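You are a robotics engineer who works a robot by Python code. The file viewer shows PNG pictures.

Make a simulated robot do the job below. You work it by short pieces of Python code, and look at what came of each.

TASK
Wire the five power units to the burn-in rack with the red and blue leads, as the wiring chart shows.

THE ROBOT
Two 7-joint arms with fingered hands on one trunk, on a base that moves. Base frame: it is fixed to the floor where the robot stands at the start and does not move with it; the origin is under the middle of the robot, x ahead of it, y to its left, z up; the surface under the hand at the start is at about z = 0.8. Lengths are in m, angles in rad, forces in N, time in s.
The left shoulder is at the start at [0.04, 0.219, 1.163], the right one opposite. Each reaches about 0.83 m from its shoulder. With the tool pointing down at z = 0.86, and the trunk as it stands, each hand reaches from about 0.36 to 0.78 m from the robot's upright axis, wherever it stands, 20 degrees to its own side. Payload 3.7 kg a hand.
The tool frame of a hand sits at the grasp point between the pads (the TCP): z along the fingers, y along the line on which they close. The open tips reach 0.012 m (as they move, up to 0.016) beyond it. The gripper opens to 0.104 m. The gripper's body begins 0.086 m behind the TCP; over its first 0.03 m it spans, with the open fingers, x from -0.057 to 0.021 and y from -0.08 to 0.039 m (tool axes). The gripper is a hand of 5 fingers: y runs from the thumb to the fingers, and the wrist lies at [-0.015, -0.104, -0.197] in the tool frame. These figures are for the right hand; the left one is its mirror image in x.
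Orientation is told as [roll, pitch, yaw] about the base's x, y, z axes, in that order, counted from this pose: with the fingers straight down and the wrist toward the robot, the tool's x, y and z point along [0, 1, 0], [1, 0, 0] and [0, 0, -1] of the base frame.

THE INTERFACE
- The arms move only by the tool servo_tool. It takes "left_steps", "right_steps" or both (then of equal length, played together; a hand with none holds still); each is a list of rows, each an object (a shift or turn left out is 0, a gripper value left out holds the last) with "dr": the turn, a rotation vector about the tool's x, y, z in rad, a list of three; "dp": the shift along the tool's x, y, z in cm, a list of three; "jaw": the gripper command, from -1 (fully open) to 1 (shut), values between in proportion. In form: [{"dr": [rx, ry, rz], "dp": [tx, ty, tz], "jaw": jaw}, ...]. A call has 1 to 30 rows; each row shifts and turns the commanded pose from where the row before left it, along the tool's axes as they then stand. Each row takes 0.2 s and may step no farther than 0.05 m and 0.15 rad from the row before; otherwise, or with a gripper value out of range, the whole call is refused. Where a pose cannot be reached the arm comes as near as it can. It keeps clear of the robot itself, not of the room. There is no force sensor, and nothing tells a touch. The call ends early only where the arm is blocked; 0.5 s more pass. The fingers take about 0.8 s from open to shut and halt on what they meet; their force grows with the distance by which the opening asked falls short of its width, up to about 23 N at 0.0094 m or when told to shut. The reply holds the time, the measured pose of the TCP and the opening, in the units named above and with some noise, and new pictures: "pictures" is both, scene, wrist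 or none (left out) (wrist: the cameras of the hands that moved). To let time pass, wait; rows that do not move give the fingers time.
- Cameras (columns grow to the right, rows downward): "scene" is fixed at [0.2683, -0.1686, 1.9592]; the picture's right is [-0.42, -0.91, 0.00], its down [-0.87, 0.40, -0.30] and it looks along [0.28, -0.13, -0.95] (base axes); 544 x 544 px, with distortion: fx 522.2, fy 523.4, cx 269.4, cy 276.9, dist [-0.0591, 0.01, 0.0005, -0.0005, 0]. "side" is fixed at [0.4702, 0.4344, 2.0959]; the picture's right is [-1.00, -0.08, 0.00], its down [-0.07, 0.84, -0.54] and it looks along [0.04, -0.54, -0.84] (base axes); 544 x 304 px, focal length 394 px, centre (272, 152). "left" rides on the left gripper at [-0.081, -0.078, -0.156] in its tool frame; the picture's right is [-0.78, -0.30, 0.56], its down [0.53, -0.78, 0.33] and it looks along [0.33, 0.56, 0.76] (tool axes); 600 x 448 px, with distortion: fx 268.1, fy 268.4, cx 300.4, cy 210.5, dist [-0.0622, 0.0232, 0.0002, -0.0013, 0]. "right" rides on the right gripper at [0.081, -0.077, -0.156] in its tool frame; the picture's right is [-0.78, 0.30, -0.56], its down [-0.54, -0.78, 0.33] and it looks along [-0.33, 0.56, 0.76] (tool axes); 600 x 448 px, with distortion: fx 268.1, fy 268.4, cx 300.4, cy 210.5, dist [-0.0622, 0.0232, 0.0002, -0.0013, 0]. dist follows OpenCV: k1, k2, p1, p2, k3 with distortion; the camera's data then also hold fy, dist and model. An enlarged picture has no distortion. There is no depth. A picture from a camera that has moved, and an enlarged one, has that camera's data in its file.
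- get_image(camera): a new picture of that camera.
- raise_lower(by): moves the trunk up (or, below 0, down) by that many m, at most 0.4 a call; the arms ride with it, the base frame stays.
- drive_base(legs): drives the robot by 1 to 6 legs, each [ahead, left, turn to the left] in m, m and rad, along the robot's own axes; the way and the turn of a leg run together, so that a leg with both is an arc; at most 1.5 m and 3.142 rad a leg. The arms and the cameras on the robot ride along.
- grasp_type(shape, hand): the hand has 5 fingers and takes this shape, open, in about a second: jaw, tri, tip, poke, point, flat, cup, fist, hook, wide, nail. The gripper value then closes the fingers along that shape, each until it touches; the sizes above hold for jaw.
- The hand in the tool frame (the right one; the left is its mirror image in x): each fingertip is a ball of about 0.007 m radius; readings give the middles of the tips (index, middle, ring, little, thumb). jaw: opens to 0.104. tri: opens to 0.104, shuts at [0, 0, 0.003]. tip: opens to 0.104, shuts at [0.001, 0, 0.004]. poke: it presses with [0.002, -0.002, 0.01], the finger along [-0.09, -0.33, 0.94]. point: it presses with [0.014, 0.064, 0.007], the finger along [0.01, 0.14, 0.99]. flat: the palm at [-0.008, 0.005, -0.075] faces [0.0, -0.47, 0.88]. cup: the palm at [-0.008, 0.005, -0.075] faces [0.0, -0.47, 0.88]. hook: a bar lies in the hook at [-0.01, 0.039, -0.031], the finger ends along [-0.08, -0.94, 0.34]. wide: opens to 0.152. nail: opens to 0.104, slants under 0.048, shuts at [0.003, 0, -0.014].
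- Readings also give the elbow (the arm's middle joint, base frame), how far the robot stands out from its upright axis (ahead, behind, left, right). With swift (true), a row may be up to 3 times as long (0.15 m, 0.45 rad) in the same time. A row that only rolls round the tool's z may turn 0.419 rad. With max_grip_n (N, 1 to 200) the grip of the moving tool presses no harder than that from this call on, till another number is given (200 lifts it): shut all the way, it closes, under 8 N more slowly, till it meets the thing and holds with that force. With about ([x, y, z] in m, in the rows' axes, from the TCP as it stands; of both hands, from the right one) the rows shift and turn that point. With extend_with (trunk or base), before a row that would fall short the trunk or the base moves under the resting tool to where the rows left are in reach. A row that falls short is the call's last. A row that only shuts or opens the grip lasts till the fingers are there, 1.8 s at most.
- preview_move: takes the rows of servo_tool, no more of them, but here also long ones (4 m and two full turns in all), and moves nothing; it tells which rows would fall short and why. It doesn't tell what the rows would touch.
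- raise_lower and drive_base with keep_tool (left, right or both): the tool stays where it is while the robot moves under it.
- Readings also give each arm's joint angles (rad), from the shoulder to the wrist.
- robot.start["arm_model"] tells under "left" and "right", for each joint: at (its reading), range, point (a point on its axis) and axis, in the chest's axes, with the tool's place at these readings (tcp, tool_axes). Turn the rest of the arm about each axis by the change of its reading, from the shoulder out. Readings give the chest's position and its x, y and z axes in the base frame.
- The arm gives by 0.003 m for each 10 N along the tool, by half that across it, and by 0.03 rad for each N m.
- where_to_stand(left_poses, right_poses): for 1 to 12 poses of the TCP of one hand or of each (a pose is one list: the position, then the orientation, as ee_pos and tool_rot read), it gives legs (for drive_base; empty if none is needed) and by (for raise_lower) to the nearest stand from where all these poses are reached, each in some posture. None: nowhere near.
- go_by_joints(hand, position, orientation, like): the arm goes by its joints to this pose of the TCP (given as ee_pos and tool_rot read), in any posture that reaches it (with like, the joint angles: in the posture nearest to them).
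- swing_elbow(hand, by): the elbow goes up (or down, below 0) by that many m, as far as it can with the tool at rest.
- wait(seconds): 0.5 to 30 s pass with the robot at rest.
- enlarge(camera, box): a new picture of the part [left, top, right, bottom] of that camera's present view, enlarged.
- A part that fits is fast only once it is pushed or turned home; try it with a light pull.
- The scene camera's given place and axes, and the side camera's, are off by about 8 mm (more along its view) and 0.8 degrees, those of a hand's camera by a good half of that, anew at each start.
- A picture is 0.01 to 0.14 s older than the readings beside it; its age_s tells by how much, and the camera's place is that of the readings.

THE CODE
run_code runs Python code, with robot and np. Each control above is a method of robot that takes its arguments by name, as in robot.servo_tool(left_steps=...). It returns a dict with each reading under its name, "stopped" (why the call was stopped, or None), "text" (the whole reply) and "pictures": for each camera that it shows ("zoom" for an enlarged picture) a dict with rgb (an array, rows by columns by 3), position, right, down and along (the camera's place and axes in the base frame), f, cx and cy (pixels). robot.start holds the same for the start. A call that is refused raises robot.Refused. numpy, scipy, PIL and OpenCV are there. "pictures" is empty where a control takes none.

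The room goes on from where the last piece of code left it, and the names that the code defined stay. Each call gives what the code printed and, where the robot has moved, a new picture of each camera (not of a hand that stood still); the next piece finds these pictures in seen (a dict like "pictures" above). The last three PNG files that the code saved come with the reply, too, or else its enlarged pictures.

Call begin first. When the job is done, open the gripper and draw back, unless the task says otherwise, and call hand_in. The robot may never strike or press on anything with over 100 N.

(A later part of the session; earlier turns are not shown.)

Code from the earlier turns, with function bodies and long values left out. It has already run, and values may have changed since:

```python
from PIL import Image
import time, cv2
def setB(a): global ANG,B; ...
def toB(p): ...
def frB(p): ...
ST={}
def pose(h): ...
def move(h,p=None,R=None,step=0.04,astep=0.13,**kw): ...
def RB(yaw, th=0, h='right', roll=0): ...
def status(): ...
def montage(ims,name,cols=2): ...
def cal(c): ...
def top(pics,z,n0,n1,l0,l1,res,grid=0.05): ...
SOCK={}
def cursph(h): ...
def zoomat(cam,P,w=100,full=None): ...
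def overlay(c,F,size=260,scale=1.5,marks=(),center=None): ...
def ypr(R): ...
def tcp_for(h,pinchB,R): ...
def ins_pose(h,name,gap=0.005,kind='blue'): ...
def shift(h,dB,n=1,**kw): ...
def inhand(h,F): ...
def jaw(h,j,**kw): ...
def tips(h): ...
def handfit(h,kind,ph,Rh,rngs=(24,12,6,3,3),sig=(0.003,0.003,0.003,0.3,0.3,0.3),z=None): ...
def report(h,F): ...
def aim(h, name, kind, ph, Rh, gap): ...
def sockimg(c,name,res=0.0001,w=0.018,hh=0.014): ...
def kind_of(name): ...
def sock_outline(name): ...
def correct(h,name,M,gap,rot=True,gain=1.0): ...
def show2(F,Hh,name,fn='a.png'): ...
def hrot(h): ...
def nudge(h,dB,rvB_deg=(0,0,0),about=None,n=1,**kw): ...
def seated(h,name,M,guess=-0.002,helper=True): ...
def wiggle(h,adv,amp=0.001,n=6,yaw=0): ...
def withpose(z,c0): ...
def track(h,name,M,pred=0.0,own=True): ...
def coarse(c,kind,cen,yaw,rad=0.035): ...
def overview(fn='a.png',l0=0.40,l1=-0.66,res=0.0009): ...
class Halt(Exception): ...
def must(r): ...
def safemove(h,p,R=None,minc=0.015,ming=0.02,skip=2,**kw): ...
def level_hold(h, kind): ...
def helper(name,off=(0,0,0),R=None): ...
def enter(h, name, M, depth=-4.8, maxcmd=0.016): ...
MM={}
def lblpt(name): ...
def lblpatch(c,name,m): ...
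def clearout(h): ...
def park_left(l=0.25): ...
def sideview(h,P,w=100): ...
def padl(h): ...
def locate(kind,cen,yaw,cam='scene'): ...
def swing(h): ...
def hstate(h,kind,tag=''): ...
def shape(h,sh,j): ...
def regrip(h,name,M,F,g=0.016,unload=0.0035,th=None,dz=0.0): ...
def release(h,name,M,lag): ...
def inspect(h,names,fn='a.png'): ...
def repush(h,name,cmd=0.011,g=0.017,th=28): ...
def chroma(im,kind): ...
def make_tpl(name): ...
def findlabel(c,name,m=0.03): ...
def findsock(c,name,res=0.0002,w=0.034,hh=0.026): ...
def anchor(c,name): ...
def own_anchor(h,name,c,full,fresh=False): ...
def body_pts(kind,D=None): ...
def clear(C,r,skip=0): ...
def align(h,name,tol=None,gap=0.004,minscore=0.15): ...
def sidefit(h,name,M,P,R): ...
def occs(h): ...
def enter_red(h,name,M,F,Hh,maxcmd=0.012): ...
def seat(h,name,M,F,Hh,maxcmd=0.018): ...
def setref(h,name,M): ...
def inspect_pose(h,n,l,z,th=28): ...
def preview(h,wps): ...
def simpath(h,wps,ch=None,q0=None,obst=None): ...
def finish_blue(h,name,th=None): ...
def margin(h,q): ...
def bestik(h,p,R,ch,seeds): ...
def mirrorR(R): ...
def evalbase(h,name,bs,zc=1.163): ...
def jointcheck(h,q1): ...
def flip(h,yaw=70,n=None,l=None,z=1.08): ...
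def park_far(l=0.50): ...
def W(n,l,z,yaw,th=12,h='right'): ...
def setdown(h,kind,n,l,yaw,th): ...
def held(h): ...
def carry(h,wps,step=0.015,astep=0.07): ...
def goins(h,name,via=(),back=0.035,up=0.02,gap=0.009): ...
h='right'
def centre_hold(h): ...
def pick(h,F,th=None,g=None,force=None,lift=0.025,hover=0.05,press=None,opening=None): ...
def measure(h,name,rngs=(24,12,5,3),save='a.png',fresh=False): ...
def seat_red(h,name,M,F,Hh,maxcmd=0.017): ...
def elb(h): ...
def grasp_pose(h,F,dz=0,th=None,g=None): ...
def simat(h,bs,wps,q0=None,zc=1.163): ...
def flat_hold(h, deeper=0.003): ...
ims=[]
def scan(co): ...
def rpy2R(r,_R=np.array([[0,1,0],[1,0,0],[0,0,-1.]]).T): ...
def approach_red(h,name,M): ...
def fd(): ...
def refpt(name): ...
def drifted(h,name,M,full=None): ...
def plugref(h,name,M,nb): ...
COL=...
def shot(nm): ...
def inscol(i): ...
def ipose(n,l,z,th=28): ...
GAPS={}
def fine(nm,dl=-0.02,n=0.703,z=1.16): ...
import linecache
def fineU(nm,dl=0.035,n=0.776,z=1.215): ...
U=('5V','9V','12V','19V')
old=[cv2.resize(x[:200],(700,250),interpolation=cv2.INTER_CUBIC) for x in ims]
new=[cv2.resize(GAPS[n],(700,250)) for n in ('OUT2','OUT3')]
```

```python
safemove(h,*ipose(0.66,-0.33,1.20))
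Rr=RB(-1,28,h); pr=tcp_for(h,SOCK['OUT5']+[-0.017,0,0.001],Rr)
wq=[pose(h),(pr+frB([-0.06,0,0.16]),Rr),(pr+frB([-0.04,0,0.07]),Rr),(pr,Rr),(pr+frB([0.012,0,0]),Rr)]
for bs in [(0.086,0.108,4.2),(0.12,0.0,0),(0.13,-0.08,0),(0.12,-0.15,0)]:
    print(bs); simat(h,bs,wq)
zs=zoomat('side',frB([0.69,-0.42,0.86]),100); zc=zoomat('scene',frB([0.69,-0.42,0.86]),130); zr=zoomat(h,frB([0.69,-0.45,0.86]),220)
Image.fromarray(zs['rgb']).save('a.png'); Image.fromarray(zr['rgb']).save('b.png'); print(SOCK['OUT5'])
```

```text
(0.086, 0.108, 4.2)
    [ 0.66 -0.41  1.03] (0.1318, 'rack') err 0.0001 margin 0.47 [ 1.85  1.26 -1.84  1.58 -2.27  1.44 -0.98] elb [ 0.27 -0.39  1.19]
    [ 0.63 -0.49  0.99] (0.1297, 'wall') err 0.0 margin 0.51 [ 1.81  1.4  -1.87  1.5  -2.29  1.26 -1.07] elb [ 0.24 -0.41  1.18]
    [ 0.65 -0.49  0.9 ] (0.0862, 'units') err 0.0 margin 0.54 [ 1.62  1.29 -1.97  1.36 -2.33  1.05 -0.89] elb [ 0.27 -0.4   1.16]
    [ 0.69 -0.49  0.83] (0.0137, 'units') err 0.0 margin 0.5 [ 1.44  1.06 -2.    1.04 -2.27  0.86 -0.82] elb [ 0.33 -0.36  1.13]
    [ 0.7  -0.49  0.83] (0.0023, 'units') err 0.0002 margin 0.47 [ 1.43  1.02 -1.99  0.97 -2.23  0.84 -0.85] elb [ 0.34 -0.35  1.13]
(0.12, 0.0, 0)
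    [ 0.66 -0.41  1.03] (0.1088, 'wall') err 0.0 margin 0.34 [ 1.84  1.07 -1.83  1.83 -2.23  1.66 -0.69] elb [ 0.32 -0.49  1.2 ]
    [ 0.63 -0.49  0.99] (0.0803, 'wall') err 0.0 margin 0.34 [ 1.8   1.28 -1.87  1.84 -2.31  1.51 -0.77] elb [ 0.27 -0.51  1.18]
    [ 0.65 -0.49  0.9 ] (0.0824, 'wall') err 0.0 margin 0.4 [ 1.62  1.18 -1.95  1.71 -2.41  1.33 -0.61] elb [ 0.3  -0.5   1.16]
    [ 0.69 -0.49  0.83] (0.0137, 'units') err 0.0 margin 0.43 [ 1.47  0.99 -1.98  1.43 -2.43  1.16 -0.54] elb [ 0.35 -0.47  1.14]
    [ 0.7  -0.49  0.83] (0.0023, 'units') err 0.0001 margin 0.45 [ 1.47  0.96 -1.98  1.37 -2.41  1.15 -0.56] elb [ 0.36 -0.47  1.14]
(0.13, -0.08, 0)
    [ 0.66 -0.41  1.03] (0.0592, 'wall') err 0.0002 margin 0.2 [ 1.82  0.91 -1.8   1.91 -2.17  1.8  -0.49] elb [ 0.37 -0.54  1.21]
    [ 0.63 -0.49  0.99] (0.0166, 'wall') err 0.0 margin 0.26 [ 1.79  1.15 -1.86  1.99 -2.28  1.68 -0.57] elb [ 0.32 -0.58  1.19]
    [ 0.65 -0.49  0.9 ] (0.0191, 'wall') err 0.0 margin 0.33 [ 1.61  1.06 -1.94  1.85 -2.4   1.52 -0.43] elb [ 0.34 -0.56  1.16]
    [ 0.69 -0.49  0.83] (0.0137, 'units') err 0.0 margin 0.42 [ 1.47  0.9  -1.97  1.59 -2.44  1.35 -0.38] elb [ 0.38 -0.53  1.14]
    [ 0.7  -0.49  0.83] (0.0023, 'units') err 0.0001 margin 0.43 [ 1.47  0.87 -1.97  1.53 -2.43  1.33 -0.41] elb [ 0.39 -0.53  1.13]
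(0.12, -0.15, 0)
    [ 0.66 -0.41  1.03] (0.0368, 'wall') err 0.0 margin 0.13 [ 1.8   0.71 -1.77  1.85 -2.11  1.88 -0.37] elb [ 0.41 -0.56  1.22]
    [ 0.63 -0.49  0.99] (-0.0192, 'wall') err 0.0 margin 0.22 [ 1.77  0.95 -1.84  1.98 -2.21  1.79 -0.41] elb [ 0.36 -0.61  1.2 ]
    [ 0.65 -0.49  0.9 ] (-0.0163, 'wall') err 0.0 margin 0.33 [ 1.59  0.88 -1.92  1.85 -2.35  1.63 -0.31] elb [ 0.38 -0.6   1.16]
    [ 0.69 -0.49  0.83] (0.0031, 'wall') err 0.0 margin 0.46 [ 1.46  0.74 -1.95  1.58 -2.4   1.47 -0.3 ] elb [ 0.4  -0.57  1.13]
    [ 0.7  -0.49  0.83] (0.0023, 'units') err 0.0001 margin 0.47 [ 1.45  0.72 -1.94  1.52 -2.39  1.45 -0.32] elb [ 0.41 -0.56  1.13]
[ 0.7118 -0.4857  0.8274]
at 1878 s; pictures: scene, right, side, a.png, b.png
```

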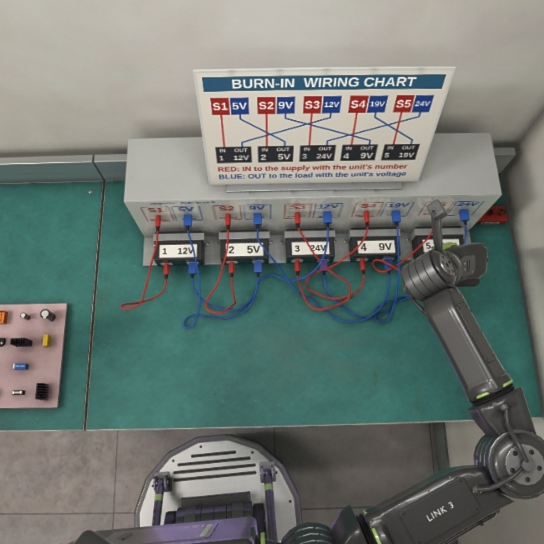

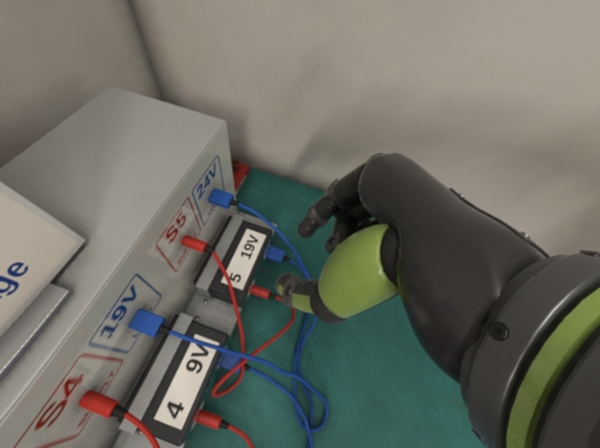

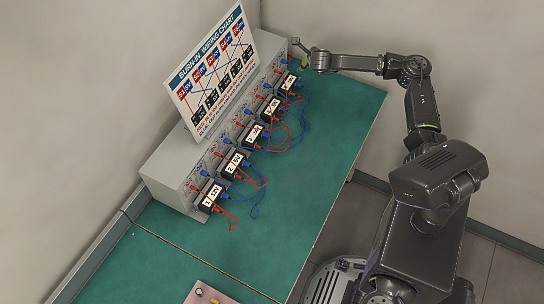

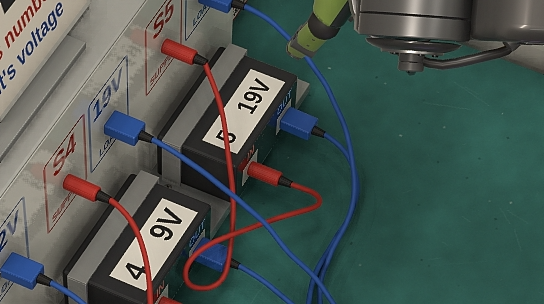

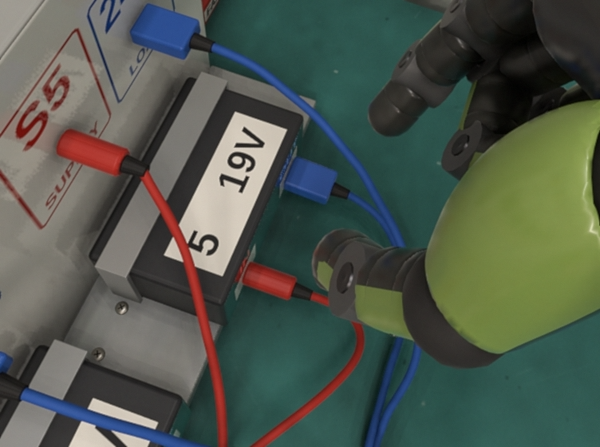

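```python
jaw(h,0.42)
safemove(h,pr+frB([-0.03,0,0.16]),Rr,skip=0)
safemove(h,pr+frB([-0.008,0,0.095]),Rr,skip=0,minc=0.005)
zs=zoomat('side',frB([0.69,-0.47,0.88]),91); zr=zoomat(h,frB([0.69,-0.485,0.88]),200)
Image.fromarray(zs['rgb']).save('a.png'); Image.fromarray(zr['rgb']).save('b.png'); status()
```

```text
left B [0.5208 0.5504 1.1211] z [ 0.41 -0.9   0.17] x [-0.9  -0.43 -0.12] gap 0.0075 tip elb [0.124 0.648 1.16 ] q [ 1.07  1.51 -0.96  1.36  2.59 -1.37  1.66]
right B [ 0.685  -0.4856  0.9274] z [ 0.47 -0.01 -0.88] x [ 0.88 -0.02  0.47] gap 0.0295 tip elb [ 0.295 -0.387  1.168] q [ 1.61  1.2  -1.87  1.25 -2.28  1.09 -0.98]
base B [0.0859 0.1083] head 4.2 chest z 1.1678 t 1880.7
at 1881 s; pictures: scene, right, side, a.png, b.png
```

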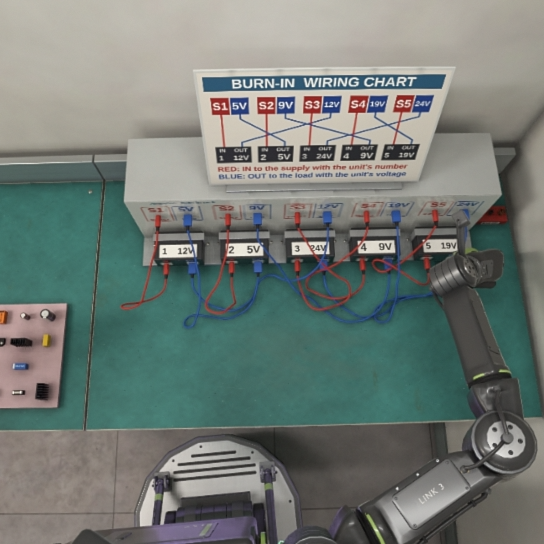

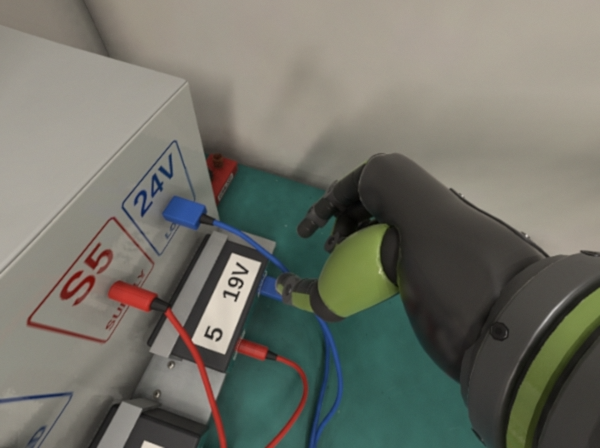

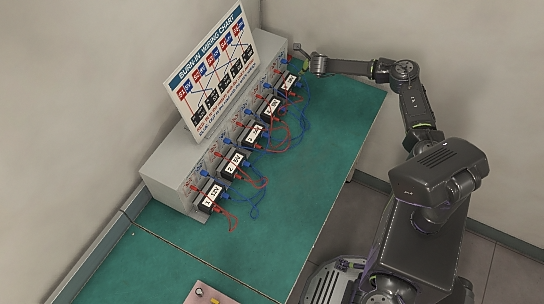

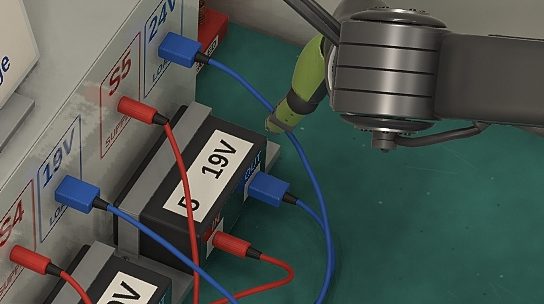

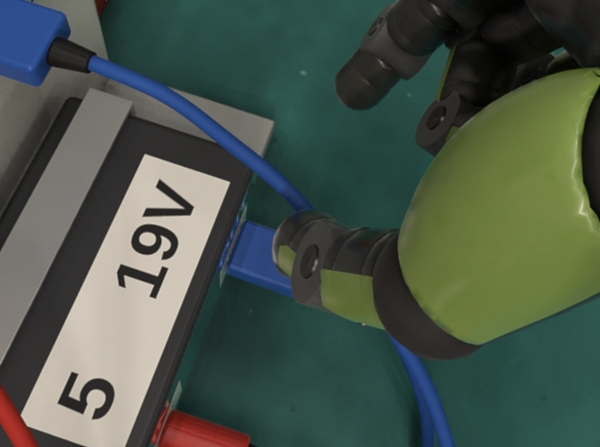

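```python
def rayof(c,uv):
    d=c['along']+(uv[0]-c['cx'])/c['f']*np.array(c['right'])+(uv[1]-c['cy'])/c['f']*np.array(c['down']); return np.array(c['position']),d/np.linalg.norm(d)
ps=np.array([(195,57),(210,62),(250,90),(295,140),(315,180),(328,230),(325,290)],float)
tt=np.linspace(0,len(ps)-1,300); PS=np.c_[np.interp(tt,range(len(ps)),ps[:,0]),np.interp(tt,range(len(ps)),ps[:,1])]
for uv in [(100,68),(170,102),(240,152),(300,200),(390,335),(425,390)]:
    o1,d1=rayof(zr,uv); best=None
    for q_ in PS:
        o2,d2=rayof(zs,q_); t_=np.linalg.lstsq(np.c_[d1,-d2],o2-o1,rcond=None)[0]; X=o1+t_[0]*d1; e=np.linalg.norm(X-o2-t_[1]*d2)
        if best is None or e<best[0]: best=(e,X)
    print(uv,toB(best[1]).round(3),round(best[0],4))
print([toB(x).round(3) for x in np.array(ST['right_fingertips'])])
```

```text
(100, 68) [ 0.751 -0.492  0.921] 0.0
(170, 102) [ 0.732 -0.492  0.914] 0.0003
(240, 152) [ 0.711 -0.487  0.908] 0.0003
(300, 200) [ 0.692 -0.484  0.896] 0.0002
(390, 335) [ 0.647 -0.481  0.801] 0.0
(425, 390) [ 0.648 -0.448  0.898] 0.0009
[array([-0.009,  0.02 ,  0.005]), array([-0.007, -0.007, -0.048]), array([-0.02 , -0.016, -0.056]), array([-0.029, -0.021, -0.062]), array([ 0.009, -0.021,  0.003])]
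at 1881 s; pictures: none, as the robot has not moved
```

```python
must(move(h,pr+frB([-0.008,0,0.06]),Rr,step=0.008))
z1=zoomat(h,frB([0.69,-0.485,0.88]),220)
must(move(h,pr+frB([-0.008,0,0.028]),Rr,step=0.008))
z2=zoomat(h,frB([0.69,-0.485,0.86]),220); zs=zoomat('side',frB([0.69,-0.47,0.88]),91)
montage([z1['rgb'],z2['rgb']],'a.png',2); Image.fromarray(zs['rgb']).save('b.png')
```

```text
at 1883 s; pictures: scene, right, side, a.png, b.png
```

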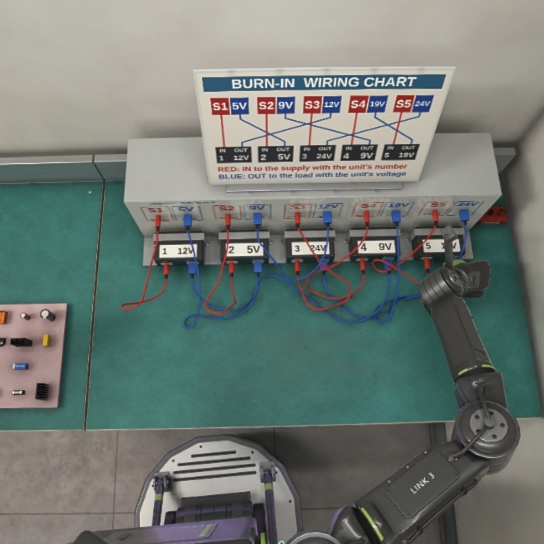

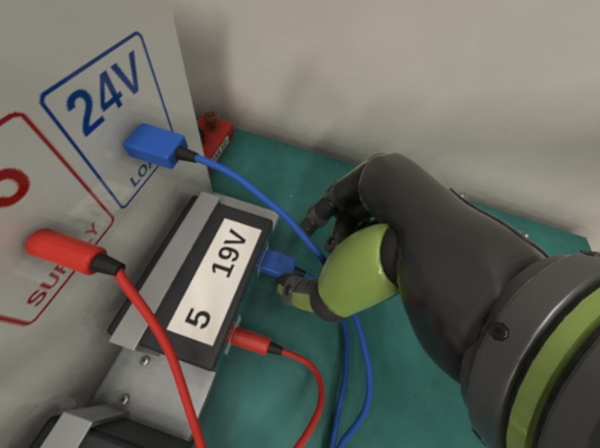

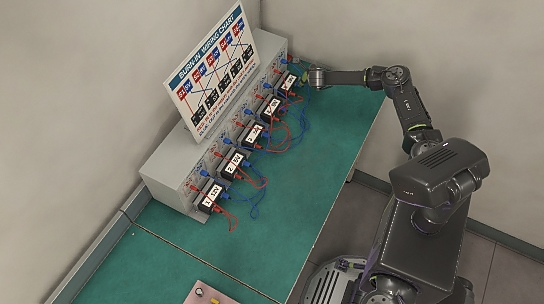

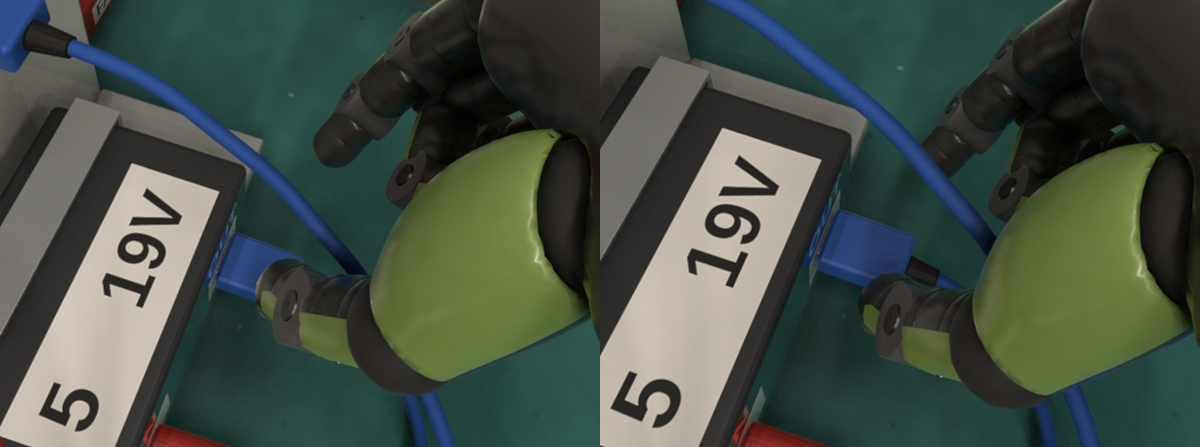

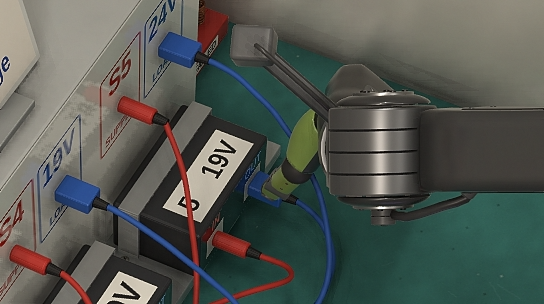

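```python
must(move(h,pr+frB([-0.003,0,0.010]),Rr,step=0.006)); must(move(h,pr,Rr,step=0.005))
def ownfit(nm):
    pp,RR=pose(h); Hh=handfit(h,'blue',RR.T@(frB(SOCK[nm])-pp),RR.T@B,sig=(0.003,0.003,0.0005,0.02,0.02,0.1)); e=toB(pp+RR@padl(h)-Hh['p']); print('pad-sh',(e*1000).round(1),Hh['n'],Hh['med'],ypr(Hh['R']),'tcp',toB(pp)); return Hh,e
Hh,e=ownfit('OUT5')
Image.fromarray(overlay(Hh['cams'][0],Hh,440,1.3)).save('a.png')
```

```text
pad-sh [-17.2  -0.9  -0.2] [191] [0.24] [-1.6 -0.3 -0. ] tcp [ 0.692  -0.4865  0.8315]
at 1886 s; pictures: scene, right, side, a.png
```

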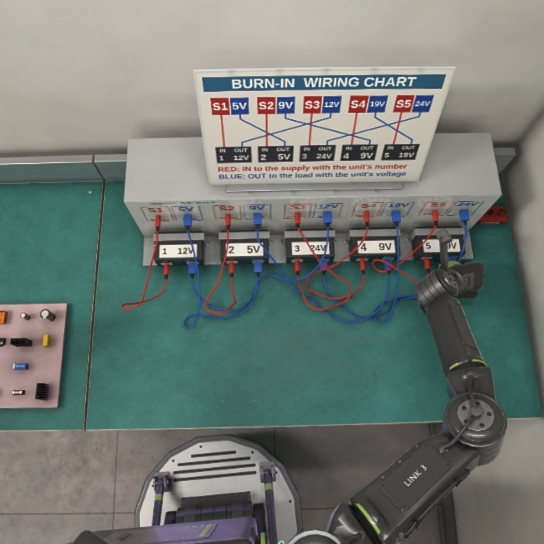

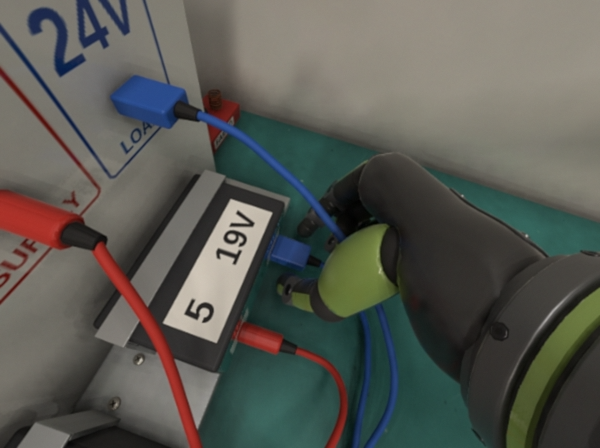

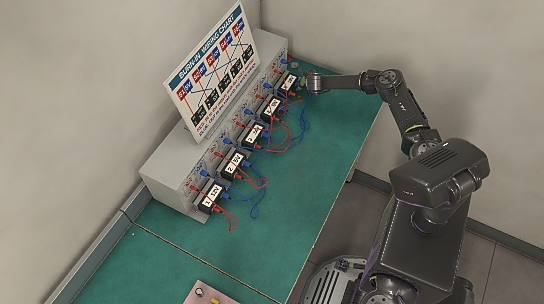

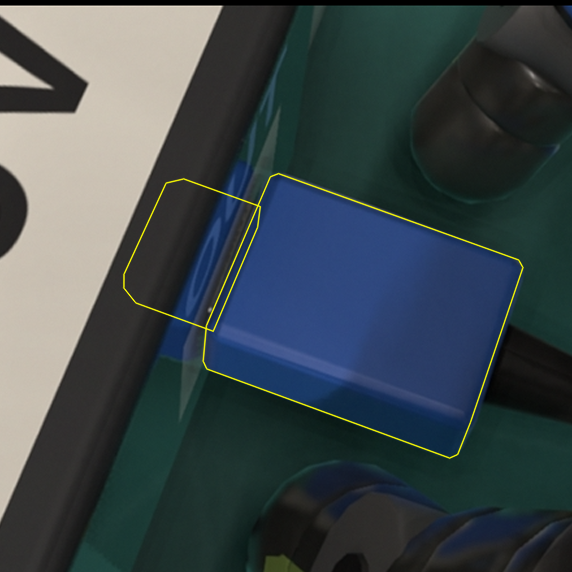

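```python
def strip(nm,label):
    s=SOCK[nm]; zz=zoomat(h,frB(s)); im=top([zz],s[2]+0.003,s[0]-0.008,s[0]+0.004,s[1]+0.014,s[1]-0.014,0.00005,0); cv2.putText(im,label,(5,20),0,0.6,(255,255,0),1); return im
def testpush(nm,steps=(0.004,0.003,0.002,0.002,0.001)):
    out=[strip(nm,'before')]; p0,R0_=pose(h)
    jaw(h,1,max_grip_n=23); print(tips(h)); p1=pose(h)[0]; cmd=0
    for d in steps:
        nudge(h,[d,0.0001,0],[0,0,-0.7]); cmd+=d; print('cmd %.0f'%(cmd*1000),(toB(pose(h)[0]-p1)*1000).round(1),ST[h+'_finger_gap'])
        if cmd>0.008: out.append(strip(nm,'cmd %.0f'%(cmd*1000)))
        if ST[h+'_finger_gap']<0.006: break
    print(tips(h)); nudge(h,[-(cmd-0.004),0,0],[0,0,2],n=2); jaw(h,0.42); must(move(h,p0,R0_,step=0.004)); out.append(strip(nm,'after'))
    montage(out,'a.png',2)
nudge(h,[0,0.0005,0.0007])
testpush('OUT5')
```

```text
gap 0.0109 idx [0.0012 0.0123 0.0042] th [-0.0001 -0.0151  0.0021]
cmd 4 [ 0.9 -0.6  1.2] 0.0106
cmd 7 [ 0.8 -0.1 -0.5] 0.0111
cmd 9 [ 1.2 -0.2 -0.2] 0.0111
cmd 11 [ 1.5 -0.7  1.4] 0.0111
cmd 12 [ 3.4 -0.5  2.1] 0.011
gap 0.0110 idx [0.0012 0.0123 0.0042] th [-0.0052 -0.015   0.0016]
at 1893 s; pictures: scene, right, side, a.png
```

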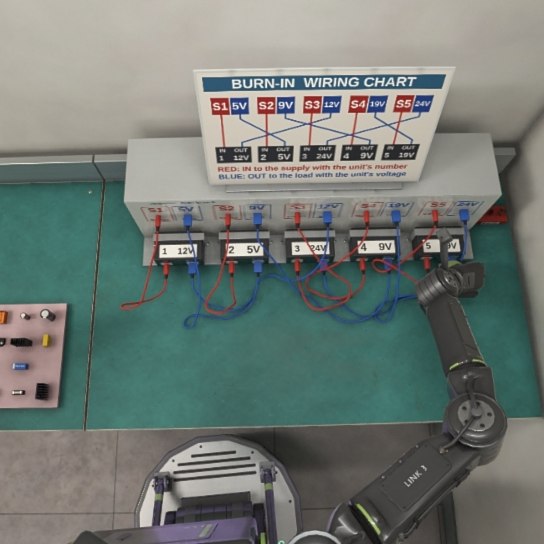

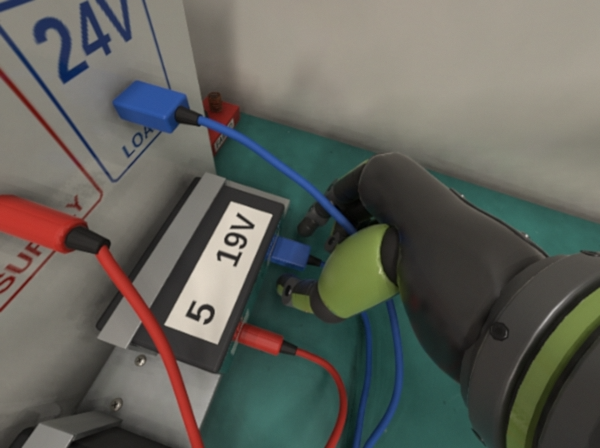

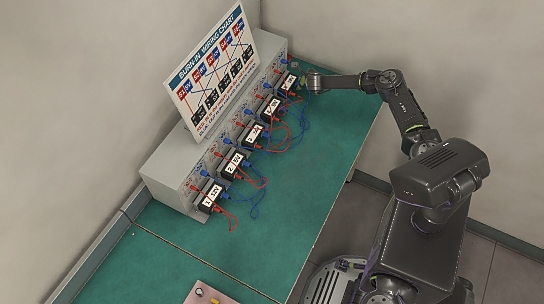

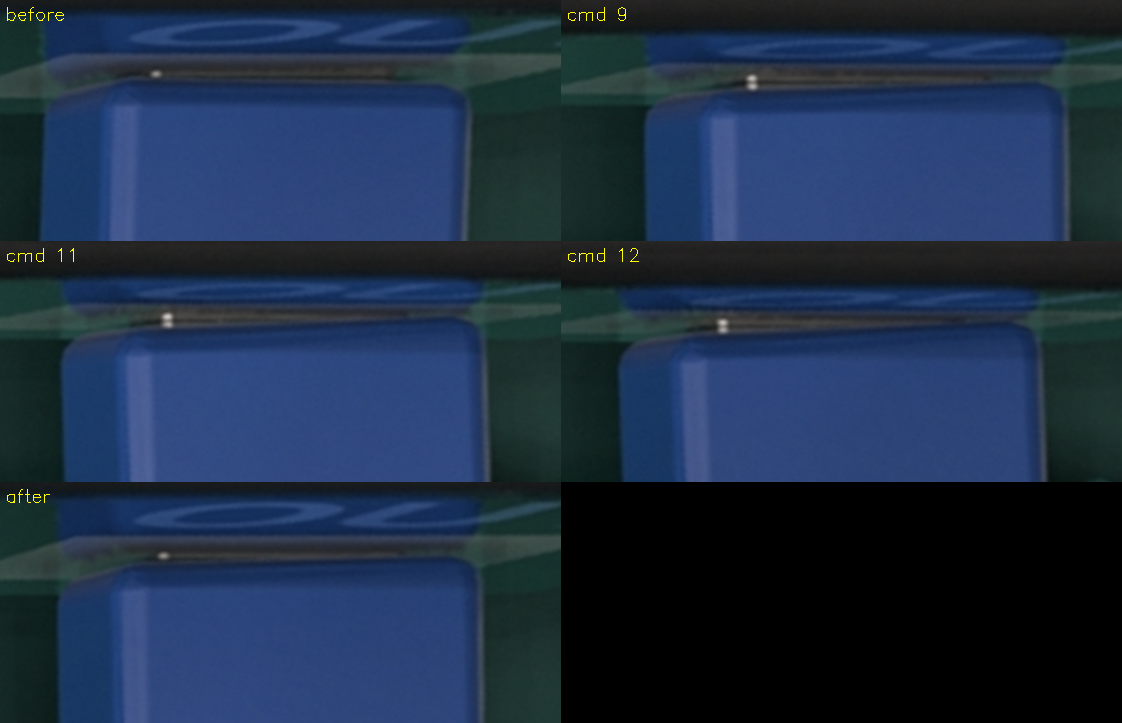

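```python
def sweeppush(nm,cmd=0.010,angs=(-1.5,)*5,pre=-2,dz=-0.0005):
    p0,R0_=pose(h); out=[strip(nm,'before')]; nudge(h,[0,0,0],[0,0,pre])
    jaw(h,1,max_grip_n=23); p1=pose(h)[0]; print(tips(h))
    nudge(h,[cmd,0.0003,dz],[0,0,-2],n=4); tot=pre-2; out.append(strip(nm,'push %.1f'%tot)); print(tips(h))
    for a_ in angs:
        nudge(h,[0,0,0],[0,0,a_]); tot+=a_; out.append(strip(nm,'yaw %.1f'%tot)); print(tot,(toB(pose(h)[0]-p1)*1000).round(1),tips(h))
        if ST[h+'_finger_gap']<0.006: break
    nudge(h,[-(cmd-0.004),0,0],[0,0,-(tot-pre)*0.7],n=3); jaw(h,0.42); must(move(h,p0,R0_,step=0.004)); out.append(strip(nm,'after'))
    montage(out,'a.png',2)
Hh,e=ownfit('OUT5')
sweeppush('OUT5')
```

```text
pad-sh [-17.7  -0.2   1.9] [192] [0.17] [ 0.8  0.2 -0. ] tcp [ 0.6917 -0.4858  0.8334]
gap 0.0105 idx [0.0008 0.0117 0.0042] th [ 0.0007 -0.0159  0.0039]
gap 0.0097 idx [0.0008 0.0117 0.0042] th [-0.0027 -0.014   0.0015]
-5.5 [ 3.9 -1.8  0.7] gap 0.0096 idx [0.0008 0.0117 0.0042] th [-0.0038 -0.014   0.0024]
-7.0 [ 3.7 -0.3  1.9] gap 0.0094 idx [0.0008 0.0117 0.0042] th [-0.0053 -0.0139  0.0022]
-8.5 [ 3.9 -0.2  1.8] gap 0.0094 idx [0.0008 0.0117 0.0042] th [-0.0053 -0.0139  0.0022]
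-10.0 [ 3.9 -0.2  1.8] gap 0.0094 idx [0.0008 0.0117 0.0042] th [-0.0053 -0.0139  0.0022]
-11.5 [ 4.1 -0.1  1.8] gap 0.0094 idx [0.0008 0.0117 0.0042] th [-0.006  -0.0142  0.0022]
at 1902 s; pictures: scene, right, side, a.png
```

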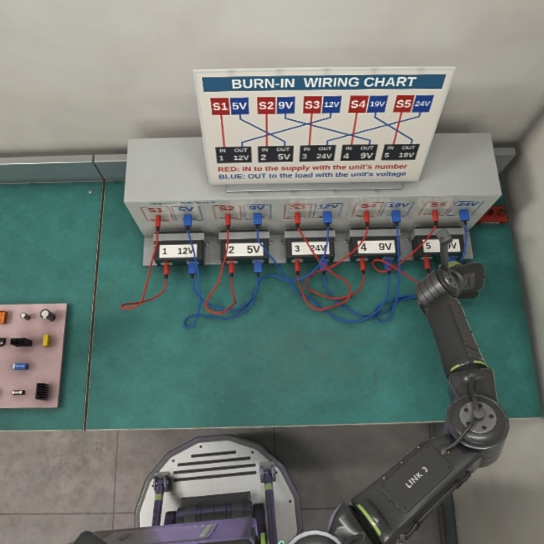

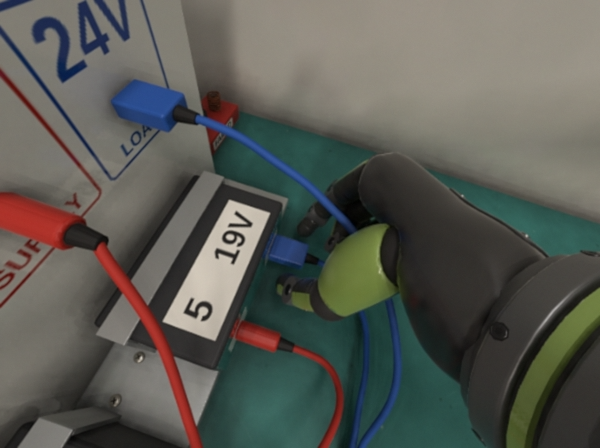

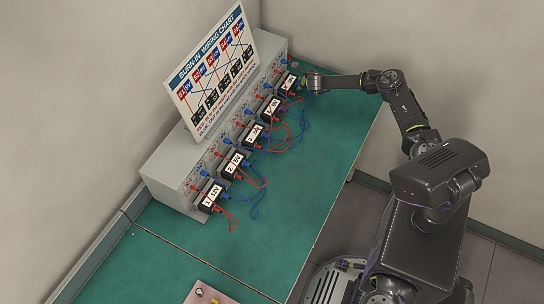

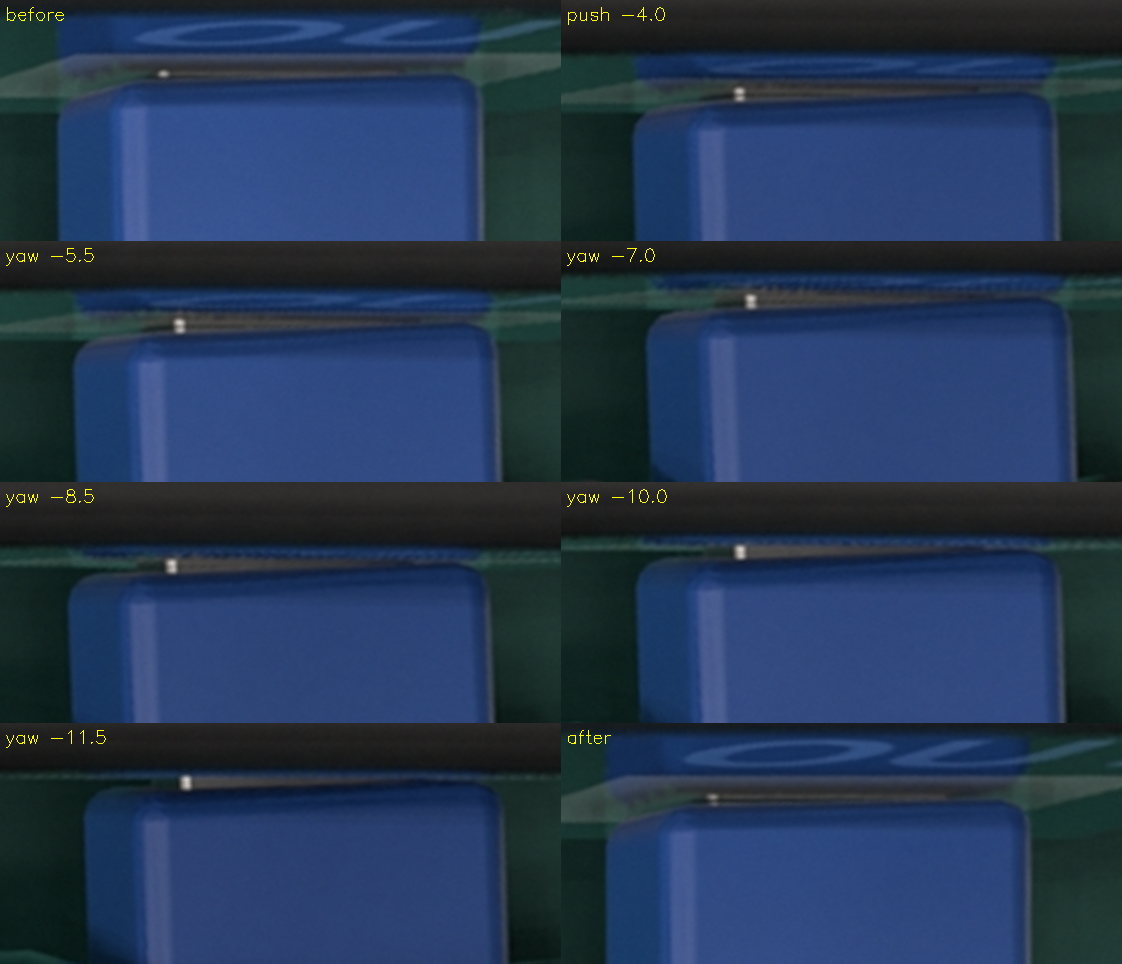

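```python
def latpush(nm,moves,cmd=0.009,pre=-2):
    p0,R0_=pose(h); out=[strip(nm,'before')]; nudge(h,[0,0,0],[0,0,pre])
    jaw(h,1,max_grip_n=23); p1=pose(h)[0]; print(tips(h)); tot=np.array([cmd,0.001,-0.0005])
    nudge(h,tot,[0,0,-1.5],n=4); out.append(strip(nm,'push')); print((toB(pose(h)[0]-p1)*1000).round(1),tips(h))
    for m in moves:
        nudge(h,m); tot=tot+m; out.append(strip(nm,str((tot*1000).round(1)))); print(tot,(toB(pose(h)[0]-p1)*1000).round(1),tips(h))
        if ST[h+'_finger_gap']<0.006: break
    nudge(h,[-(tot[0]-0.004),-0.7*tot[1],-0.7*tot[2]],[0,0,1],n=3); jaw(h,0.42); must(move(h,p0,R0_,step=0.004)); out.append(strip(nm,'after'))
    montage(out,'a.png',2)
Hh,e=ownfit('OUT5')
latpush('OUT5',[[0,0.001,0],[0,0.001,0],[0.001,0.001,0],[0.001,0.001,0],[0,-0.002,0]])
```

```text
pad-sh [-18.2  -0.    2.3] [189] [0.19] [ 0.5 -0.1 -0.1] tcp [ 0.6911 -0.485   0.8339]
gap 0.0093 idx [0.0011 0.012  0.0042] th [ 0.0003 -0.0139  0.0034]
[ 1.7 -1.   0.6] gap 0.0087 idx [0.0011 0.012  0.0042] th [-0.0028 -0.0137  0.0031]
[ 0.009   0.002  -0.0005] [ 1.7 -0.8  0.6] gap 0.0087 idx [0.0011 0.012  0.0042] th [-0.0028 -0.0137  0.0031]
[ 0.009   0.003  -0.0005] [1.  1.  0.2] gap 0.0087 idx [0.0011 0.012  0.0042] th [-0.0021 -0.0141  0.0032]
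[ 0.01    0.004  -0.0005] [1.4 1.1 0.2] gap 0.0087 idx [0.0001 0.0132 0.0034] th [-0.003 -0.013  0.002]
[ 0.011   0.005  -0.0005] [1.5 1.1 0.3] gap 0.0086 idx [0.0001 0.0132 0.0034] th [-0.003 -0.013  0.002]
[ 0.011   0.003  -0.0005] [ 2.6 -0.8 -0.3] gap 0.0086 idx [0.0016 0.0116 0.0044] th [-0.0031 -0.014   0.0022]
at 1910 s; pictures: scene, right, side, a.png
```

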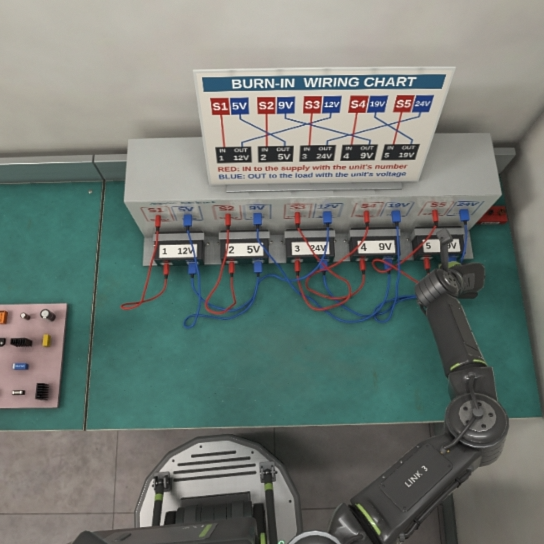

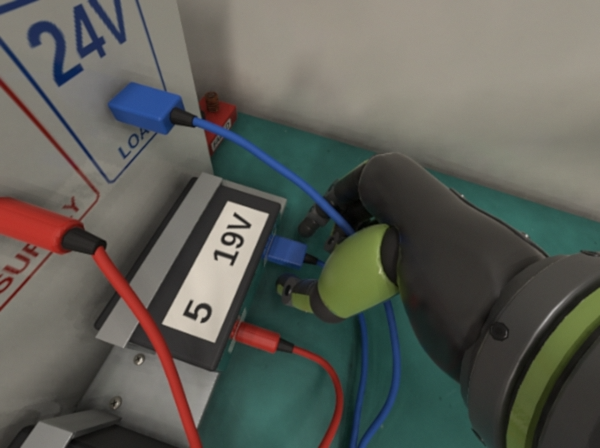

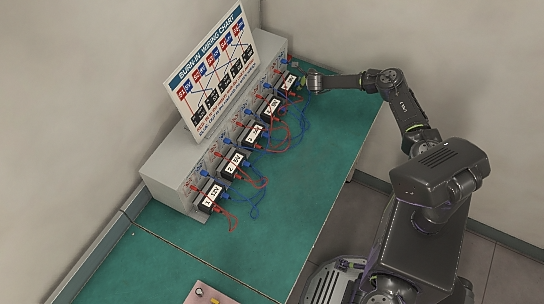

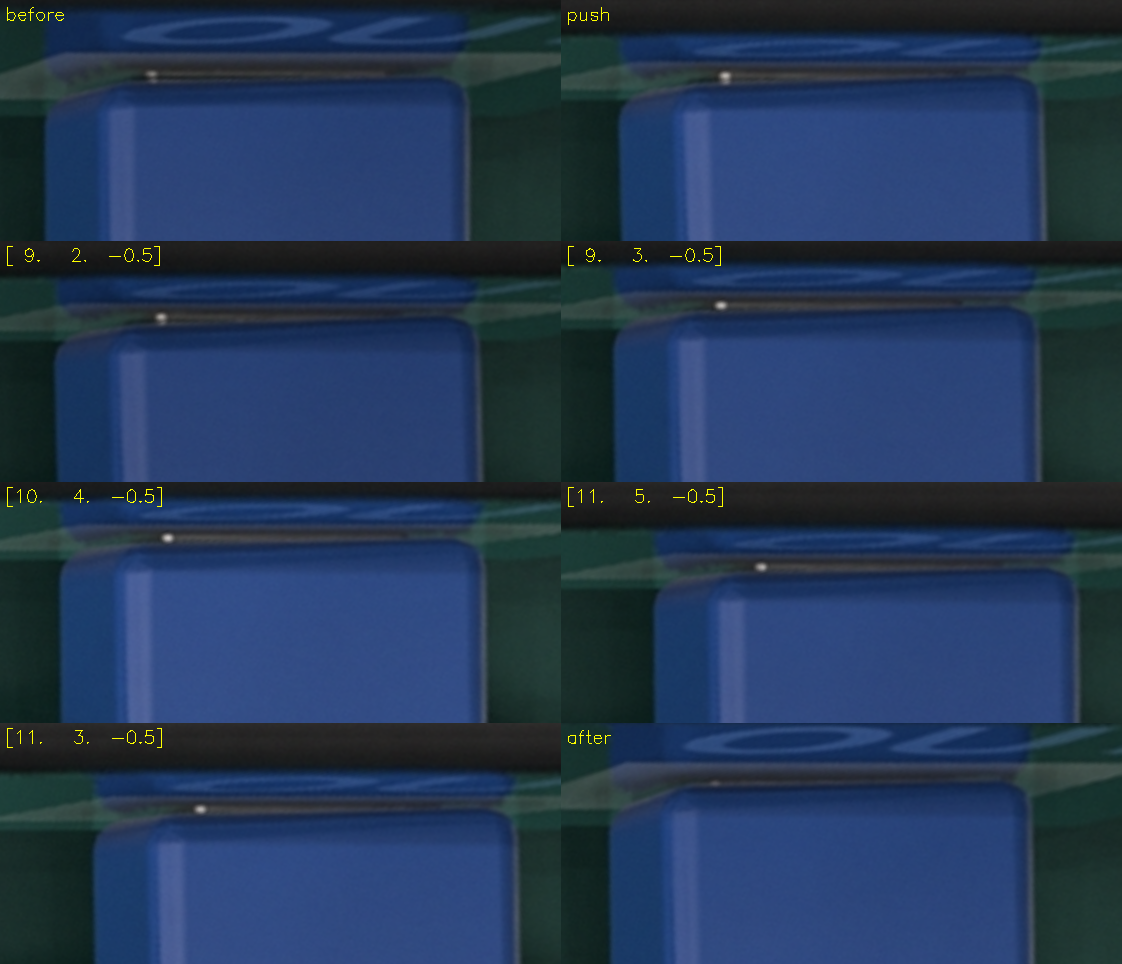

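```python
must(move(h,pr+frB([-0.006,0,0.012]),Rr,step=0.005)); must(move(h,pr+frB([-0.008,0,0.10]),Rr,step=0.01)); must(move(h,pr+frB([-0.02,0,0.16]),Rr,step=0.015))
def fine2(nm,cam_l=None):
    s=SOCK[nm]; up=nm[0] not in 'IO'; ims_=[]
    for k in range(3):
        zz=zoomat(h,frB(s)); ims_.append(top([zz],s[2]+0.003,s[0]-0.007,s[0]+0.004,s[1]+0.012,s[1]-0.012,0.00005,0).astype(float))
    im=np.mean(ims_,0).astype(np.uint8); cv2.putText(im,nm+' %.1f'%((s[0]-toB(cal(zz)['position'])[0])*1000),(5,20),0,0.6,(255,255,0),1); GAPS[nm]=im
for i in (4,3,2,1,0):
    c=COL[i]; l=SOCK[c[0]][1]-0.025
    safemove(h,*ipose(0.705,l,1.16)); fine2(c[0]); fine2(c[1]); print(c,elb(h))
montage([GAPS[c[k]] for c in COL for k in (0,1)],'a.png',2)
```

```text
('IN5', 'OUT5', 'S5', '24V') [ 0.308 -0.377  1.171]
('IN4', 'OUT4', 'S4', '19V') [ 0.324 -0.369  1.184]
('IN3', 'OUT3', 'S3', '12V') [ 0.381 -0.319  1.185]
('IN2', 'OUT2', 'S2', '9V') [ 0.439 -0.216  1.19 ]
('IN1', 'OUT1', 'S1', '5V') [ 0.459 -0.079  1.197]
at 1922 s; pictures: scene, right, side, a.png
```

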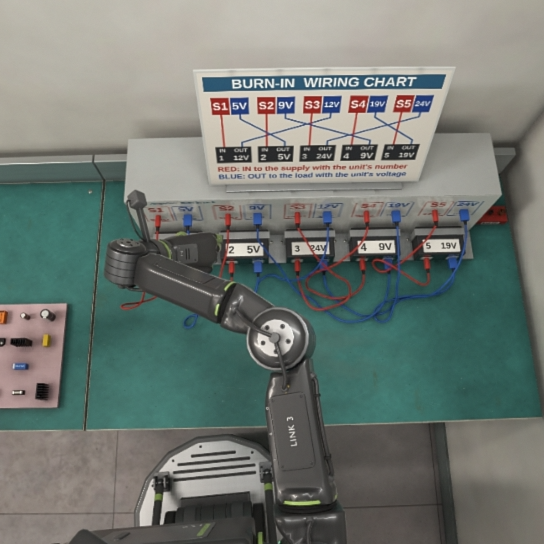

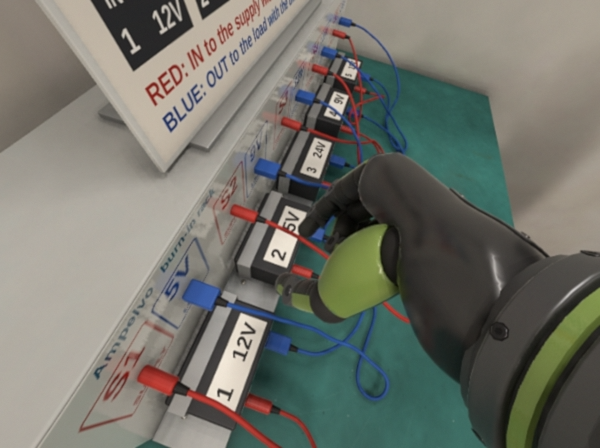

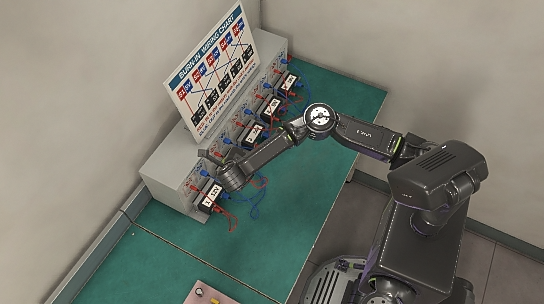

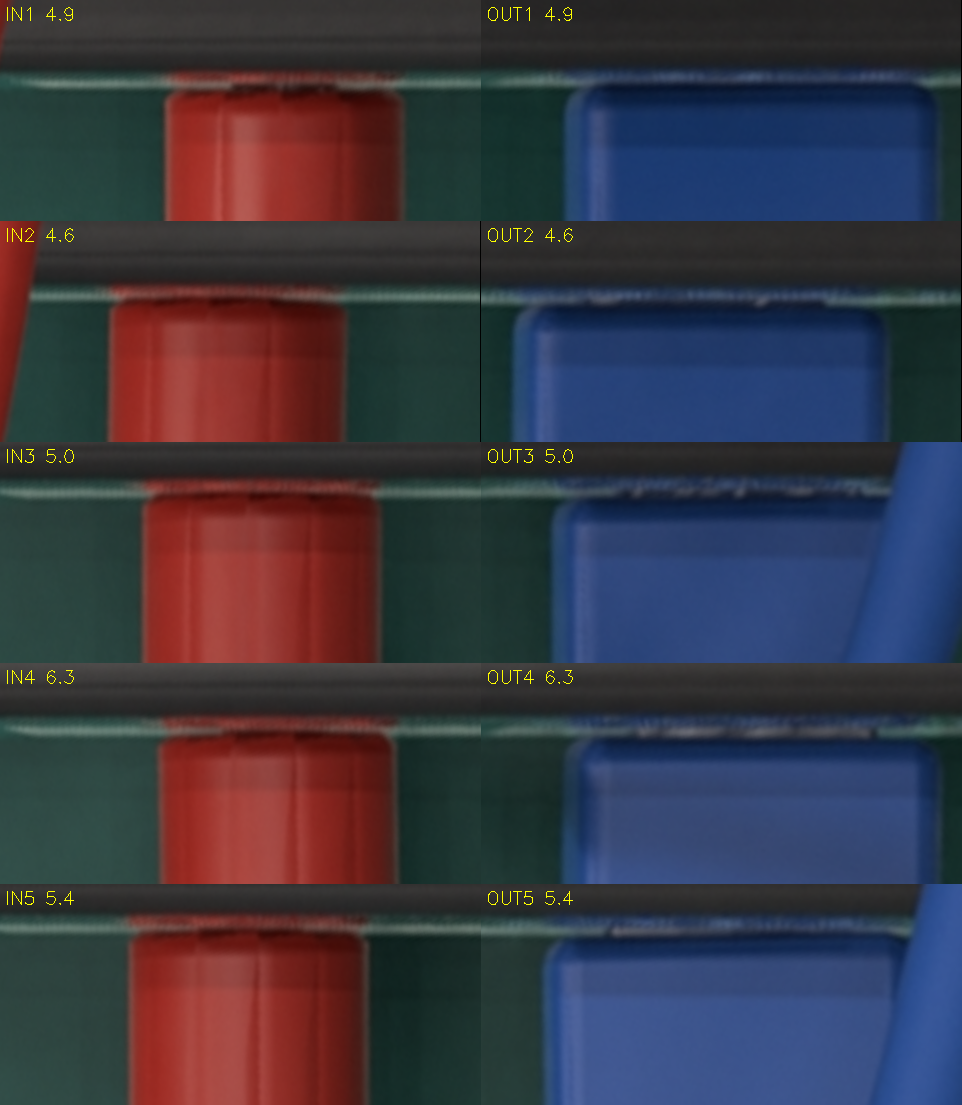

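```python
safemove(h,*ipose(0.72,0.15,1.215))
for i in range(5):
    c=COL[i]; l=SOCK[c[2]][1]-(0.025 if i<4 else 0.0)
    safemove(h,*ipose(0.778,l,1.215),skip=0); fine2(c[2]); fine2(c[3]); print(c,elb(h))
montage([GAPS[c[k]] for c in COL for k in (2,3)],'a.png',2)
safemove(h,*ipose(0.64,-0.25,1.17))
zs=zoomat('side',frB([0.68,-0.33,0.85]),91); zr=zoomat(h,frB([0.68,-0.33,0.85]),200)
Image.fromarray(zs['rgb']).save('b.png'); Image.fromarray(zr['rgb']).save('c.png')
```

```text
('IN1', 'OUT1', 'S1', '5V') [ 0.439 -0.001  1.196]
('IN2', 'OUT2', 'S2', '9V') [ 0.447 -0.166  1.221]
('IN3', 'OUT3', 'S3', '12V') [ 0.416 -0.262  1.214]
('IN4', 'OUT4', 'S4', '19V') [ 0.38  -0.316  1.207]
('IN5', 'OUT5', 'S5', '24V') [ 0.394 -0.297  1.19 ]
at 1933 s; pictures: scene, right, side, a.png, b.png, c.png
```

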